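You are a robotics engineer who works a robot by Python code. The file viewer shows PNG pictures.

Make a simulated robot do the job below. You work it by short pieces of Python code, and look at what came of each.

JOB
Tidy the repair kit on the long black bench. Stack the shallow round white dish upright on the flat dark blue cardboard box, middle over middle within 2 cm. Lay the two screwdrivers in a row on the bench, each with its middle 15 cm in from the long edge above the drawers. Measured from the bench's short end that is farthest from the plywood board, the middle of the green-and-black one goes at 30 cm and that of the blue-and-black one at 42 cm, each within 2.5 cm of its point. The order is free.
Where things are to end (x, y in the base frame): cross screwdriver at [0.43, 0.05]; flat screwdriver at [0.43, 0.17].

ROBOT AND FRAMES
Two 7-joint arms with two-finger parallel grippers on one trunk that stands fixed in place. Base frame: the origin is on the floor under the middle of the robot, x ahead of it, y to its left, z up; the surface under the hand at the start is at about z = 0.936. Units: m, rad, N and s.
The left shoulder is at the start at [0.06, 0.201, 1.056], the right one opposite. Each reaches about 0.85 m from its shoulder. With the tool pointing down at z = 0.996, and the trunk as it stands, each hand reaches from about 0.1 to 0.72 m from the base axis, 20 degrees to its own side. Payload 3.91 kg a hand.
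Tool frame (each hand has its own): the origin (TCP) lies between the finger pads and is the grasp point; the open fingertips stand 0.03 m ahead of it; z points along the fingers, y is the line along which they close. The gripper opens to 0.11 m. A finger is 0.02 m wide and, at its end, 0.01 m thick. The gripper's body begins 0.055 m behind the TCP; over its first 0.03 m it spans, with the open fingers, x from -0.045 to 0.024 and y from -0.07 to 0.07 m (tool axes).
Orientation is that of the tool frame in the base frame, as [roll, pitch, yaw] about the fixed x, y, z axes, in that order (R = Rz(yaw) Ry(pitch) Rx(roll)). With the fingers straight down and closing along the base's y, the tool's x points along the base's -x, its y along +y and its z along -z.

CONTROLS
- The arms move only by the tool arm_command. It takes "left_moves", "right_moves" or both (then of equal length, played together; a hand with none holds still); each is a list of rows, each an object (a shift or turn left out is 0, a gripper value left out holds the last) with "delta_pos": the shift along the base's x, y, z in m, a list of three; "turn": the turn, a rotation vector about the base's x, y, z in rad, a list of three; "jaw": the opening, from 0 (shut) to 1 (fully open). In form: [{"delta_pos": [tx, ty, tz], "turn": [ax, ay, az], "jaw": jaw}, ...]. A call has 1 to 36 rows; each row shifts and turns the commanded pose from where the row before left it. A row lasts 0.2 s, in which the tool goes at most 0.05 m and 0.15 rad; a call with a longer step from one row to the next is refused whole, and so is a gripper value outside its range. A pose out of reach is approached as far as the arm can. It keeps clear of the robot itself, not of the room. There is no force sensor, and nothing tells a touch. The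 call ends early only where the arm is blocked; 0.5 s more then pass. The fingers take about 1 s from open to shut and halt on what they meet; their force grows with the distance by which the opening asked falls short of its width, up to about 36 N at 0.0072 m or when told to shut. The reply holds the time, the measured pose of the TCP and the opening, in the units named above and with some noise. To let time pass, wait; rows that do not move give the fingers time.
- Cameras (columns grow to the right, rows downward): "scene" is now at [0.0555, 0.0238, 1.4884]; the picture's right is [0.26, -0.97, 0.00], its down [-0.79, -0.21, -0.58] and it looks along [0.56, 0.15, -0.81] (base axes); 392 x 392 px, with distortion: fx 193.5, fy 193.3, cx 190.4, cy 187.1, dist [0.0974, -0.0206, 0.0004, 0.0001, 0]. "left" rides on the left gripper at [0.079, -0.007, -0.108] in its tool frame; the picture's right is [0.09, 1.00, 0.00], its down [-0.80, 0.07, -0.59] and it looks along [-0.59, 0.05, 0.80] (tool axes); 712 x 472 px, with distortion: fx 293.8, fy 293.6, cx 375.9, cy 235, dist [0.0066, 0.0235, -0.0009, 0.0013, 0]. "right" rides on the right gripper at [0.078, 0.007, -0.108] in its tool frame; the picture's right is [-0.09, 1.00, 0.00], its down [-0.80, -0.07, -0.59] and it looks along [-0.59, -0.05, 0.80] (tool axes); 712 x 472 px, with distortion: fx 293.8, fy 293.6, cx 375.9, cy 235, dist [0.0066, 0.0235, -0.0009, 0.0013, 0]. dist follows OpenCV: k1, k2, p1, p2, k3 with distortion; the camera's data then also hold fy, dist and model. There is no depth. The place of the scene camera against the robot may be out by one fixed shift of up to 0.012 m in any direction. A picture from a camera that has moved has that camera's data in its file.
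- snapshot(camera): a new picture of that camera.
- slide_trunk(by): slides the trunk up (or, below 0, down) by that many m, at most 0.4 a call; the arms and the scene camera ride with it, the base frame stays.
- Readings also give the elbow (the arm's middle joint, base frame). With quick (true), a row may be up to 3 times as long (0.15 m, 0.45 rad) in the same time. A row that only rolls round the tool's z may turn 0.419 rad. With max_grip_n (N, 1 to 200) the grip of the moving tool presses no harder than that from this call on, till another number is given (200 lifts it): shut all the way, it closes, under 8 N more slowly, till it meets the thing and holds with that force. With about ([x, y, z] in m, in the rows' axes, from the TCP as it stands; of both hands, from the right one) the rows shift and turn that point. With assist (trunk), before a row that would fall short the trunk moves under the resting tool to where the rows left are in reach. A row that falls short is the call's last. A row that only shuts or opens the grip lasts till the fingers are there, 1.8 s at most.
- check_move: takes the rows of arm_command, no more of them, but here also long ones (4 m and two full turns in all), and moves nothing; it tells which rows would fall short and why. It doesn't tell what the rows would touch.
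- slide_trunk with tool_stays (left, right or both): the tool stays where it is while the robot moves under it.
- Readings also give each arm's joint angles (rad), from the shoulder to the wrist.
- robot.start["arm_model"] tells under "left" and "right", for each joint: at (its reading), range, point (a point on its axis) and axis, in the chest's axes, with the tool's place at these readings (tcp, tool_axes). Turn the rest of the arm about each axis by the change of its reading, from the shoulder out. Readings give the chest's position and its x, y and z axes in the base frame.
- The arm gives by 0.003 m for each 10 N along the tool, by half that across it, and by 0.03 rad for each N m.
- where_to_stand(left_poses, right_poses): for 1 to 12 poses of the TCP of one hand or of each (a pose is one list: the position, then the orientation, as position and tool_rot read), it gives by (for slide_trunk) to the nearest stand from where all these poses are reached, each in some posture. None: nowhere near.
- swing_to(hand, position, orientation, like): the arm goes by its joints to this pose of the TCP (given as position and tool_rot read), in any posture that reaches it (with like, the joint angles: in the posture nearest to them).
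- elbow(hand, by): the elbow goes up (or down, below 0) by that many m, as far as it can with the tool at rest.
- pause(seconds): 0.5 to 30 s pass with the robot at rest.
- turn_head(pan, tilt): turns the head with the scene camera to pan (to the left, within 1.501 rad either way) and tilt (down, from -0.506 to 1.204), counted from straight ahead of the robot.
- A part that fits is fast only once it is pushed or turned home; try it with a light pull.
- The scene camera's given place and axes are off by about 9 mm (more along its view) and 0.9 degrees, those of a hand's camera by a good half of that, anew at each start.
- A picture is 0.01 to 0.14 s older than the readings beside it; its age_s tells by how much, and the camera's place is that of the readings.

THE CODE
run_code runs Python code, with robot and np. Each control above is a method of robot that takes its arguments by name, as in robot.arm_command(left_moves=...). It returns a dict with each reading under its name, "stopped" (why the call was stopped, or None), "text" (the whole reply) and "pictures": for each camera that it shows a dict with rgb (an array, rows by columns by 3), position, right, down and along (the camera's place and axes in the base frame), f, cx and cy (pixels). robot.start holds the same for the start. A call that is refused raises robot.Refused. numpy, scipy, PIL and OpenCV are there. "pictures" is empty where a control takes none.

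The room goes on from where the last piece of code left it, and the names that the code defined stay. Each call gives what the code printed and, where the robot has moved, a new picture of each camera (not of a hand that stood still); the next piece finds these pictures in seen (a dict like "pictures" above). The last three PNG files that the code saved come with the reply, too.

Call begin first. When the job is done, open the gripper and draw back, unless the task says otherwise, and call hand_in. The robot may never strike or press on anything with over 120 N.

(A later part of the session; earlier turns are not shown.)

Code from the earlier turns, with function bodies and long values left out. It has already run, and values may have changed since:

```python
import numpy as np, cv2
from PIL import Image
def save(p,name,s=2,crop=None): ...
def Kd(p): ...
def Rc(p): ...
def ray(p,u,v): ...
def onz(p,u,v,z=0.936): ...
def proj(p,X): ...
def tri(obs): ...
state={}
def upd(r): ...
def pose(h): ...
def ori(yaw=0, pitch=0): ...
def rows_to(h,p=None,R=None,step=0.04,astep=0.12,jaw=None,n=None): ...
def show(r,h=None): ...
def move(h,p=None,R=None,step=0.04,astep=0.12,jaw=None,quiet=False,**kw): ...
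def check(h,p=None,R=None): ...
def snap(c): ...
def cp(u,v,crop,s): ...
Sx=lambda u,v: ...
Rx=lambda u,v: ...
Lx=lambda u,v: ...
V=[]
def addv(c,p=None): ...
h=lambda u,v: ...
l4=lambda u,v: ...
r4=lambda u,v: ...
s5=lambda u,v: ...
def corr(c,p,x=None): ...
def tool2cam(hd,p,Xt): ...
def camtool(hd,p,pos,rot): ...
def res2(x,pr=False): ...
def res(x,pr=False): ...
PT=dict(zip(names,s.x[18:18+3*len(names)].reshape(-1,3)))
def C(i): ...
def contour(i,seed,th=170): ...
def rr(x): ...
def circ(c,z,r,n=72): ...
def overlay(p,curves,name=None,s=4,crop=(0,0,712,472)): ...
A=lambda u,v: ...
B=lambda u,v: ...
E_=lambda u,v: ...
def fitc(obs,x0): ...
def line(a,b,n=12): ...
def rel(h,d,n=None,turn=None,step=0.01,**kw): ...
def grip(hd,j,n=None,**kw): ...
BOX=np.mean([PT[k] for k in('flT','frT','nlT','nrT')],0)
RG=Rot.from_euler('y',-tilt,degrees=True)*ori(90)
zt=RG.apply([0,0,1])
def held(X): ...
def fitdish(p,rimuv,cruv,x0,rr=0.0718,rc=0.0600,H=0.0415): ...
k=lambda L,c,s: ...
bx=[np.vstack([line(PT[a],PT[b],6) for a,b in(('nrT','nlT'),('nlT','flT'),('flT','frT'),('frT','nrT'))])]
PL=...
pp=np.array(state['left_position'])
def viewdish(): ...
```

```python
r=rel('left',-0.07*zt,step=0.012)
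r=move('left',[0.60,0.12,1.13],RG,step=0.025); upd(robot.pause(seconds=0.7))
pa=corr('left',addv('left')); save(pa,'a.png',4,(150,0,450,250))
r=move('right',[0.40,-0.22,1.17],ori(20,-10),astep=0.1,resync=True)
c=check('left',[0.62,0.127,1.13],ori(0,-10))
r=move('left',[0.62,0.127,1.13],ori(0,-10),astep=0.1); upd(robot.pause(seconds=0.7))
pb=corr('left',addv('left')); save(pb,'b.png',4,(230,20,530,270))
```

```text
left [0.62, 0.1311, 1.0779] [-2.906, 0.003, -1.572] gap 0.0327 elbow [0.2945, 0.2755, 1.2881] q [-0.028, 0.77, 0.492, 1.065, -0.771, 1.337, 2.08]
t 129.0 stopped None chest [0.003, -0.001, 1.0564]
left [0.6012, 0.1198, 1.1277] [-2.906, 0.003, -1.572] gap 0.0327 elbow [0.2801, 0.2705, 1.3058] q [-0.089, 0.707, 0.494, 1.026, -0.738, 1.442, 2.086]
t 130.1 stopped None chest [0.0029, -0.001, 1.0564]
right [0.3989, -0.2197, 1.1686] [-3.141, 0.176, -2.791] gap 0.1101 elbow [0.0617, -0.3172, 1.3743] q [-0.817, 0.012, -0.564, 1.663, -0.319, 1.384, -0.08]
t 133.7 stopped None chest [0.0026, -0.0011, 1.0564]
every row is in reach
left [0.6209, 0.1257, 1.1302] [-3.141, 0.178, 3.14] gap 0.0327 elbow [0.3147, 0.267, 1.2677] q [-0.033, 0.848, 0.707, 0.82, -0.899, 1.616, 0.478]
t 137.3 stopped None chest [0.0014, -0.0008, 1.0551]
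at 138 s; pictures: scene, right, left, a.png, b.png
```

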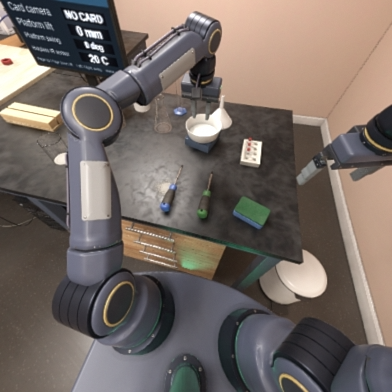

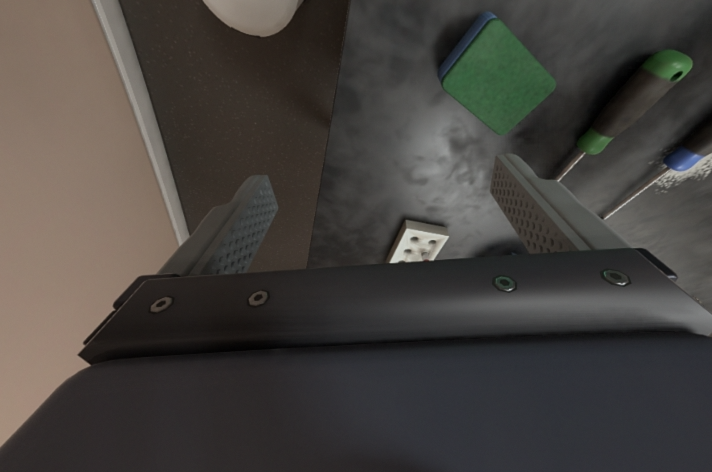

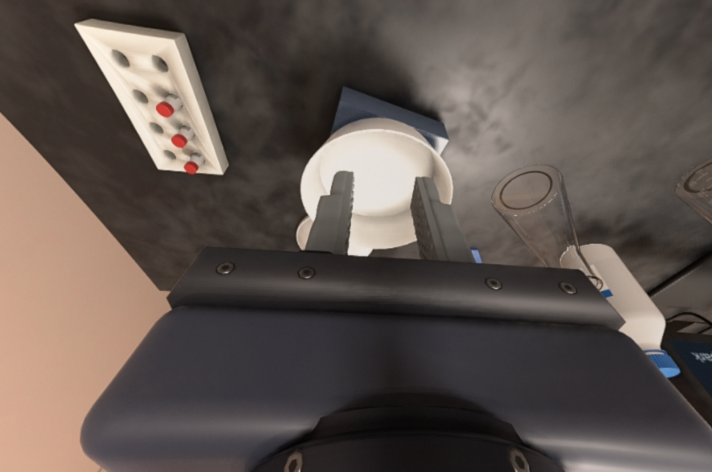

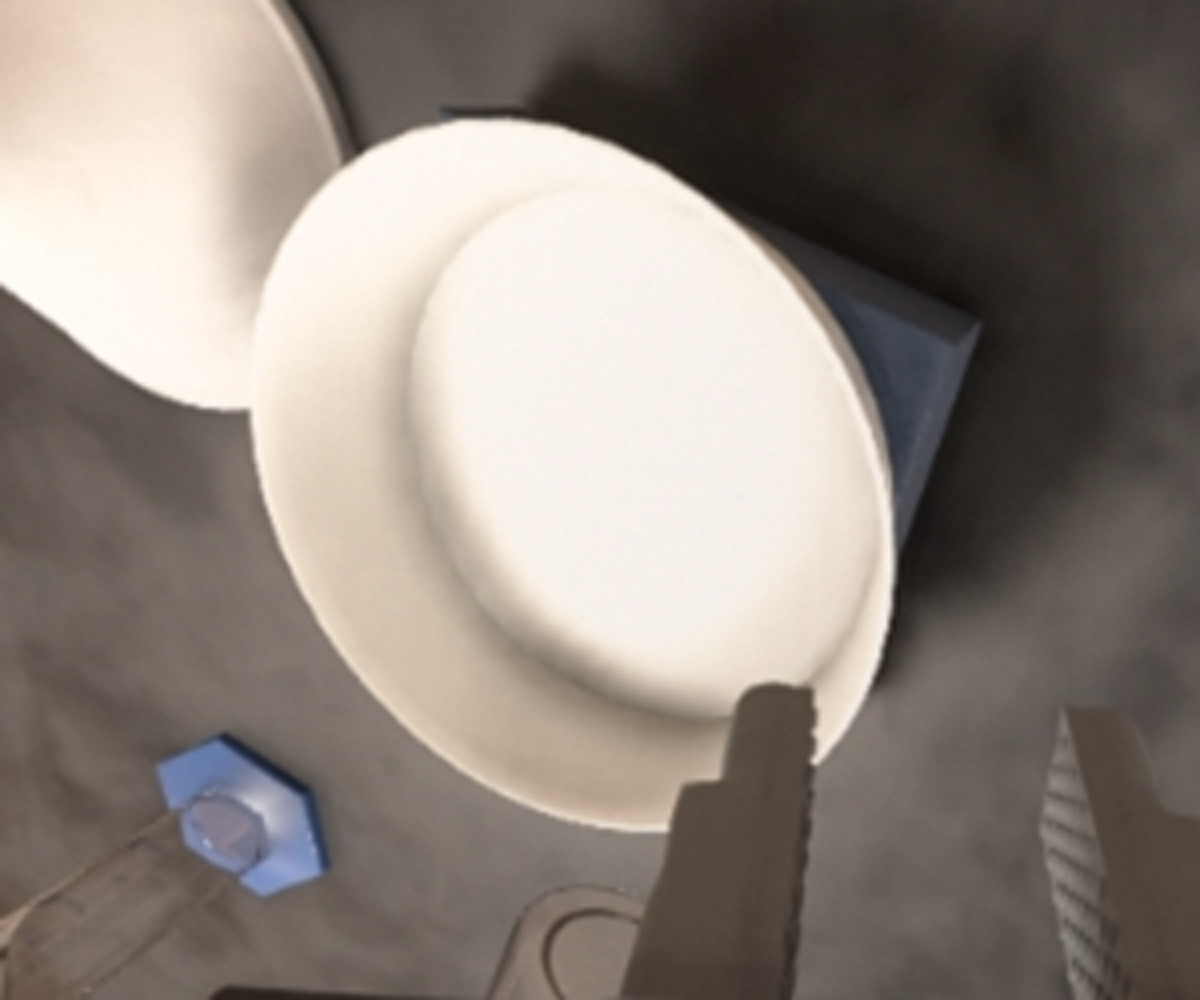

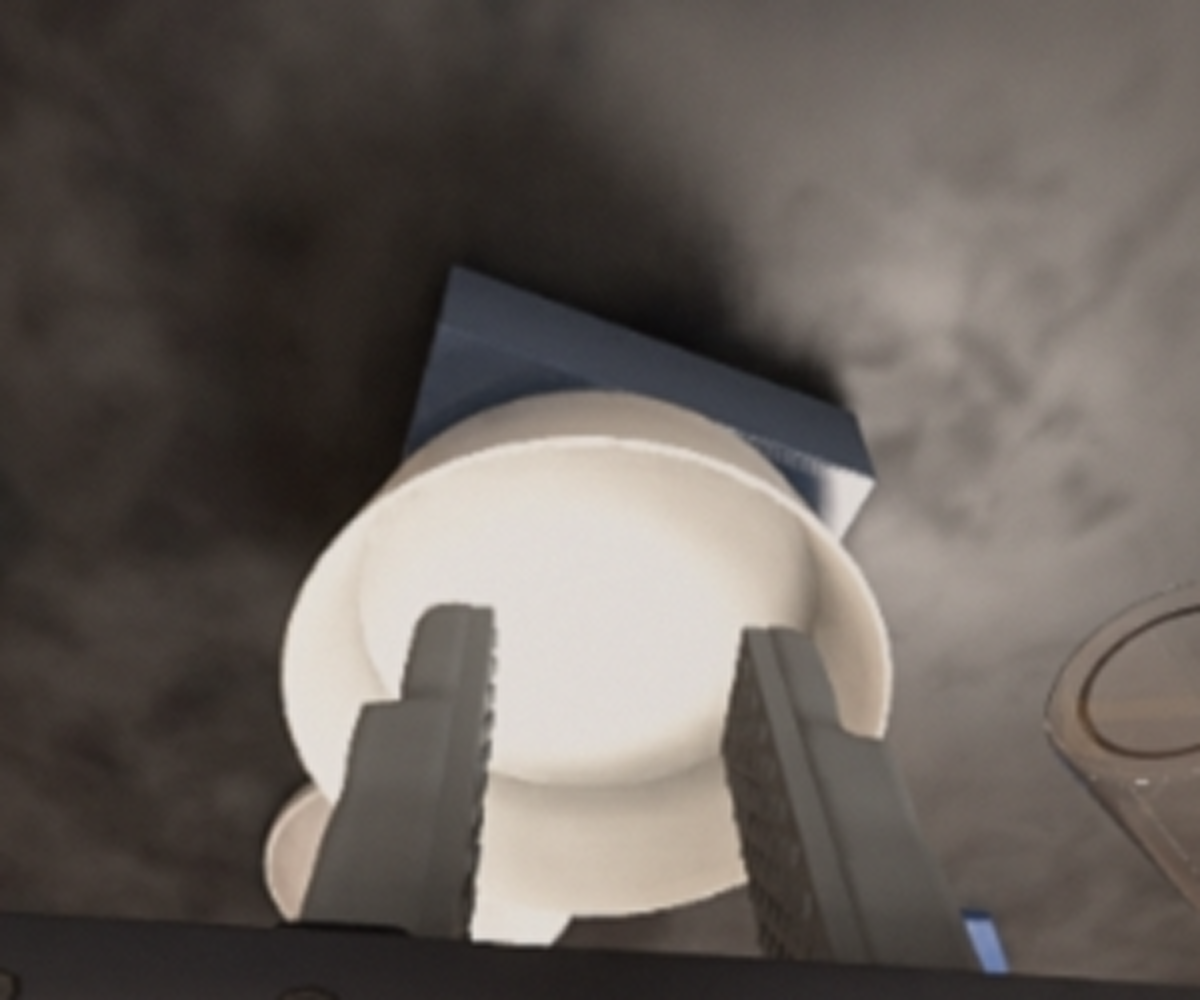

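```python
xa=fitdish(pa,k([(250,380),(290,228),(380,145),(495,117),(620,145),(740,225),(850,385),(895,560),(870,690),(820,762),(650,831),(480,785),(340,660),(270,520)],(150,0),4),k([(412,380),(470,240),(580,187),(450,545),(560,668),(700,718),(860,600)],(150,0),4),[.705,.127,1.012])
xb=fitdish(pb,k([(281,670),(320,558),(440,465),(595,434),(740,466),(850,556),(892,680),(310,780),(620,915),(740,888)],(230,20),4),k([(358,590),(385,690),(500,773),(600,787),(710,760),(816,600)],(230,20),4),[.705,.127,1.012])
print('offsets',xa[:2]-BOX[:2],xb[:2]-BOX[:2])
print('box corners',onz(pb,*cp(440,324,(230,20),4),.9677),PT['nrT'],onz(pb,*cp(876,480,(230,20),4),.9677),PT['nlT'])
r=move('left',[0.40,0.11,1.17],ori(0),step=0.03,jaw=1.0); upd(robot.pause(seconds=1.5))
pc=corr('left',addv('left'))
overlay(pc,[np.array([[.43,.05,.945]]*2),np.array([[.43,.17,.945]]*2)],'a.png',4,(250,10,510,240));
```

```text
[0.705  0.1275 1.0137 0.0011 0.003 ] rms 0.00069
[ 0.7043  0.1277  1.0147 -0.0091  0.0034] rms 0.0004
offsets [-0.0003  0.0008] [-0.0009  0.001 ]
box corners [0.6338 0.0886 0.9677] [0.634  0.089  0.9678] [0.6613 0.194  0.9677] [0.661  0.1938 0.9677]
left [0.399, 0.1094, 1.169] [3.137, 0.005, -3.139] gap 0.11 elbow [0.1734, 0.3253, 1.3491] q [0.134, 0.342, 0.878, 1.513, -0.524, 1.653, 0.77]
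t 140.1 stopped None chest [0.0009, -0.0005, 1.0553]
at 142 s; pictures: scene, left, a.png
```

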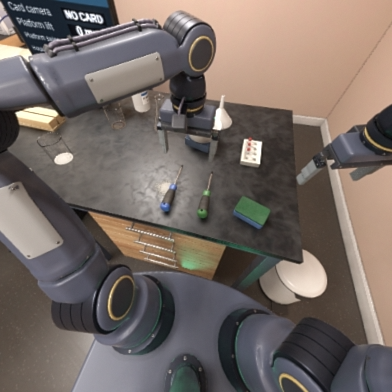

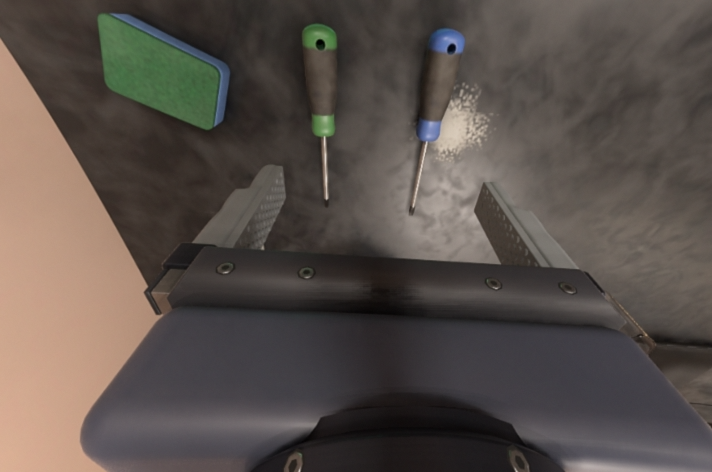

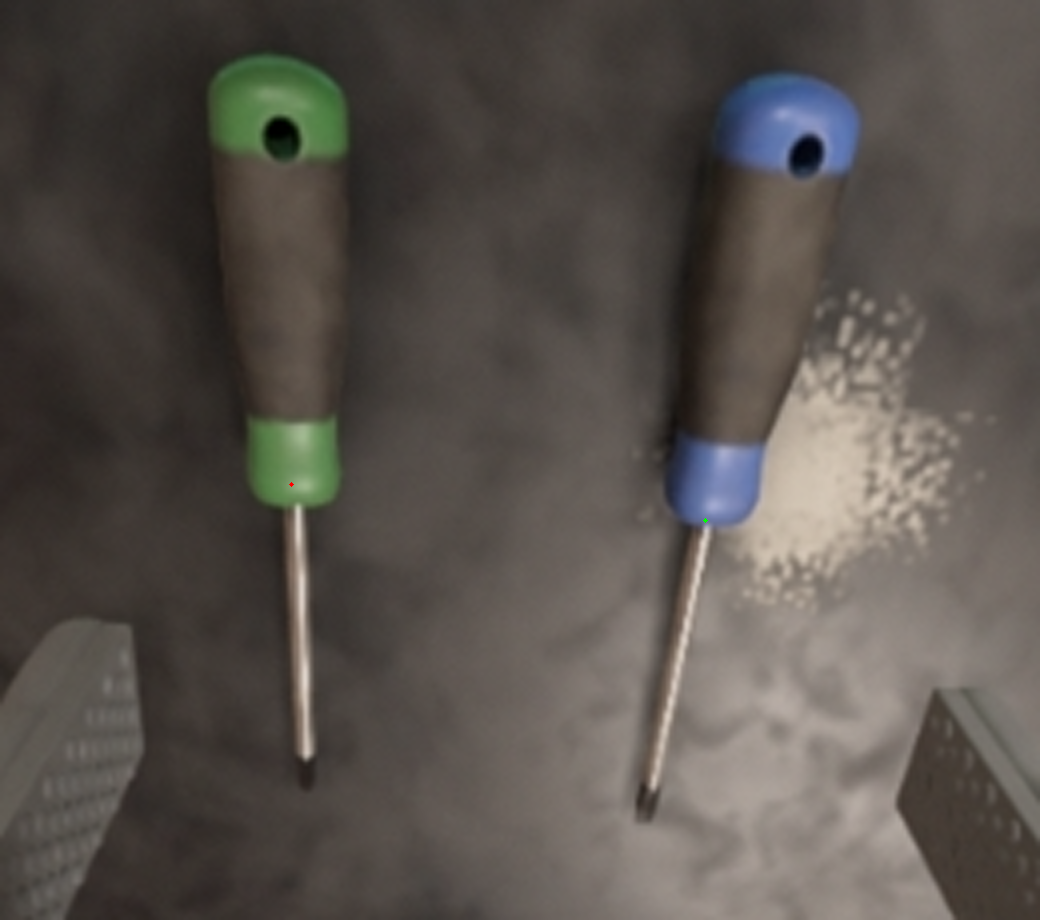

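```python
for n,e,t in(('green',(272,54),(307,790)),('blue',(792,73),(645,822))):
    a=onz(pc,*cp(*e,(250,10),4),.952); b=onz(pc,*cp(*t,(250,10),4),.938); print(n,a,b,'middle',(a+b)/2)
r=move('left',[0.28,0.35,1.238],ori(0),step=0.03); upd(robot.pause(seconds=2))
sc=snap('scene')
a=cv2.resize(V[9][1]['rgb'][30:270,0:320],None,fx=3,fy=3,interpolation=cv2.INTER_CUBIC)
b=cv2.resize(sc['rgb'][30:270,0:320],None,fx=3,fy=3,interpolation=cv2.INTER_CUBIC)
Image.fromarray(np.vstack([a,b])).save('s.png')
```

```text
green [0.3315 0.0486 0.952 ] [0.5362 0.0526 0.938 ] middle [0.4338 0.0506 0.945 ]
blue [0.3243 0.1682 0.952 ] [0.5395 0.1711 0.938 ] middle [0.4319 0.1697 0.945 ]
left [0.279, 0.3485, 1.2372] [3.141, 0.0, -3.139] gap 0.11 elbow [-0.0161, 0.2636, 1.3787] q [0.616, -0.276, 0.401, 1.536, -0.241, 1.775, -0.281]
t 144.1 stopped None chest [0.0004, -0.0002, 1.0554]
at 146 s; pictures: scene, left, s.png
```

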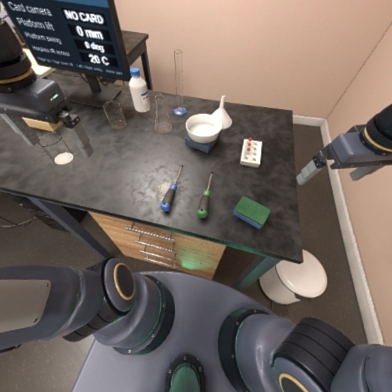

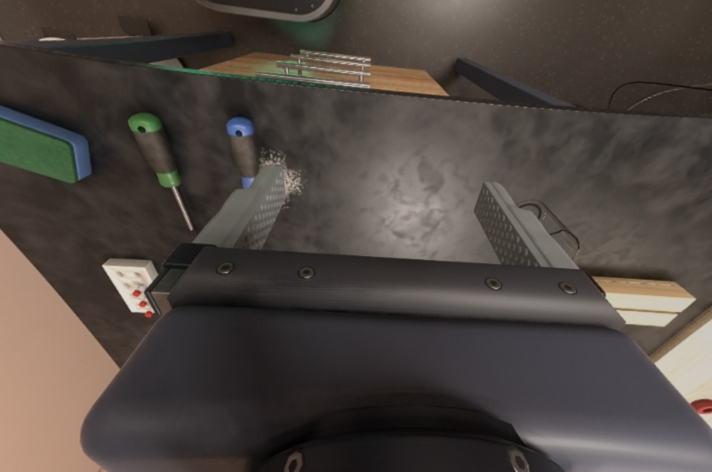

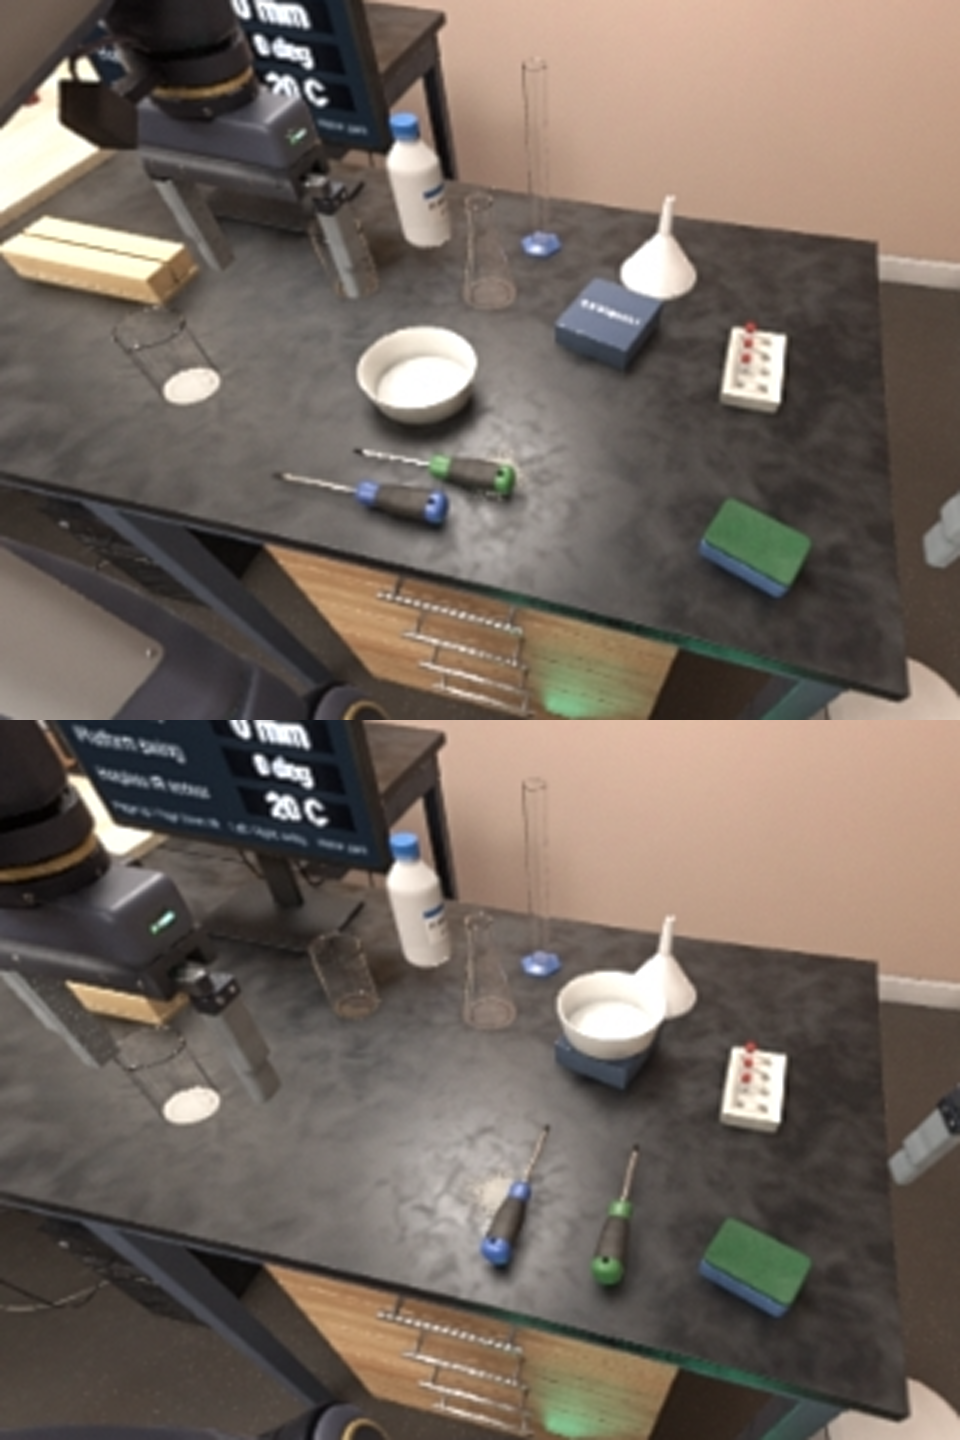

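Request:
hand_in()

```text
Handed in.
```

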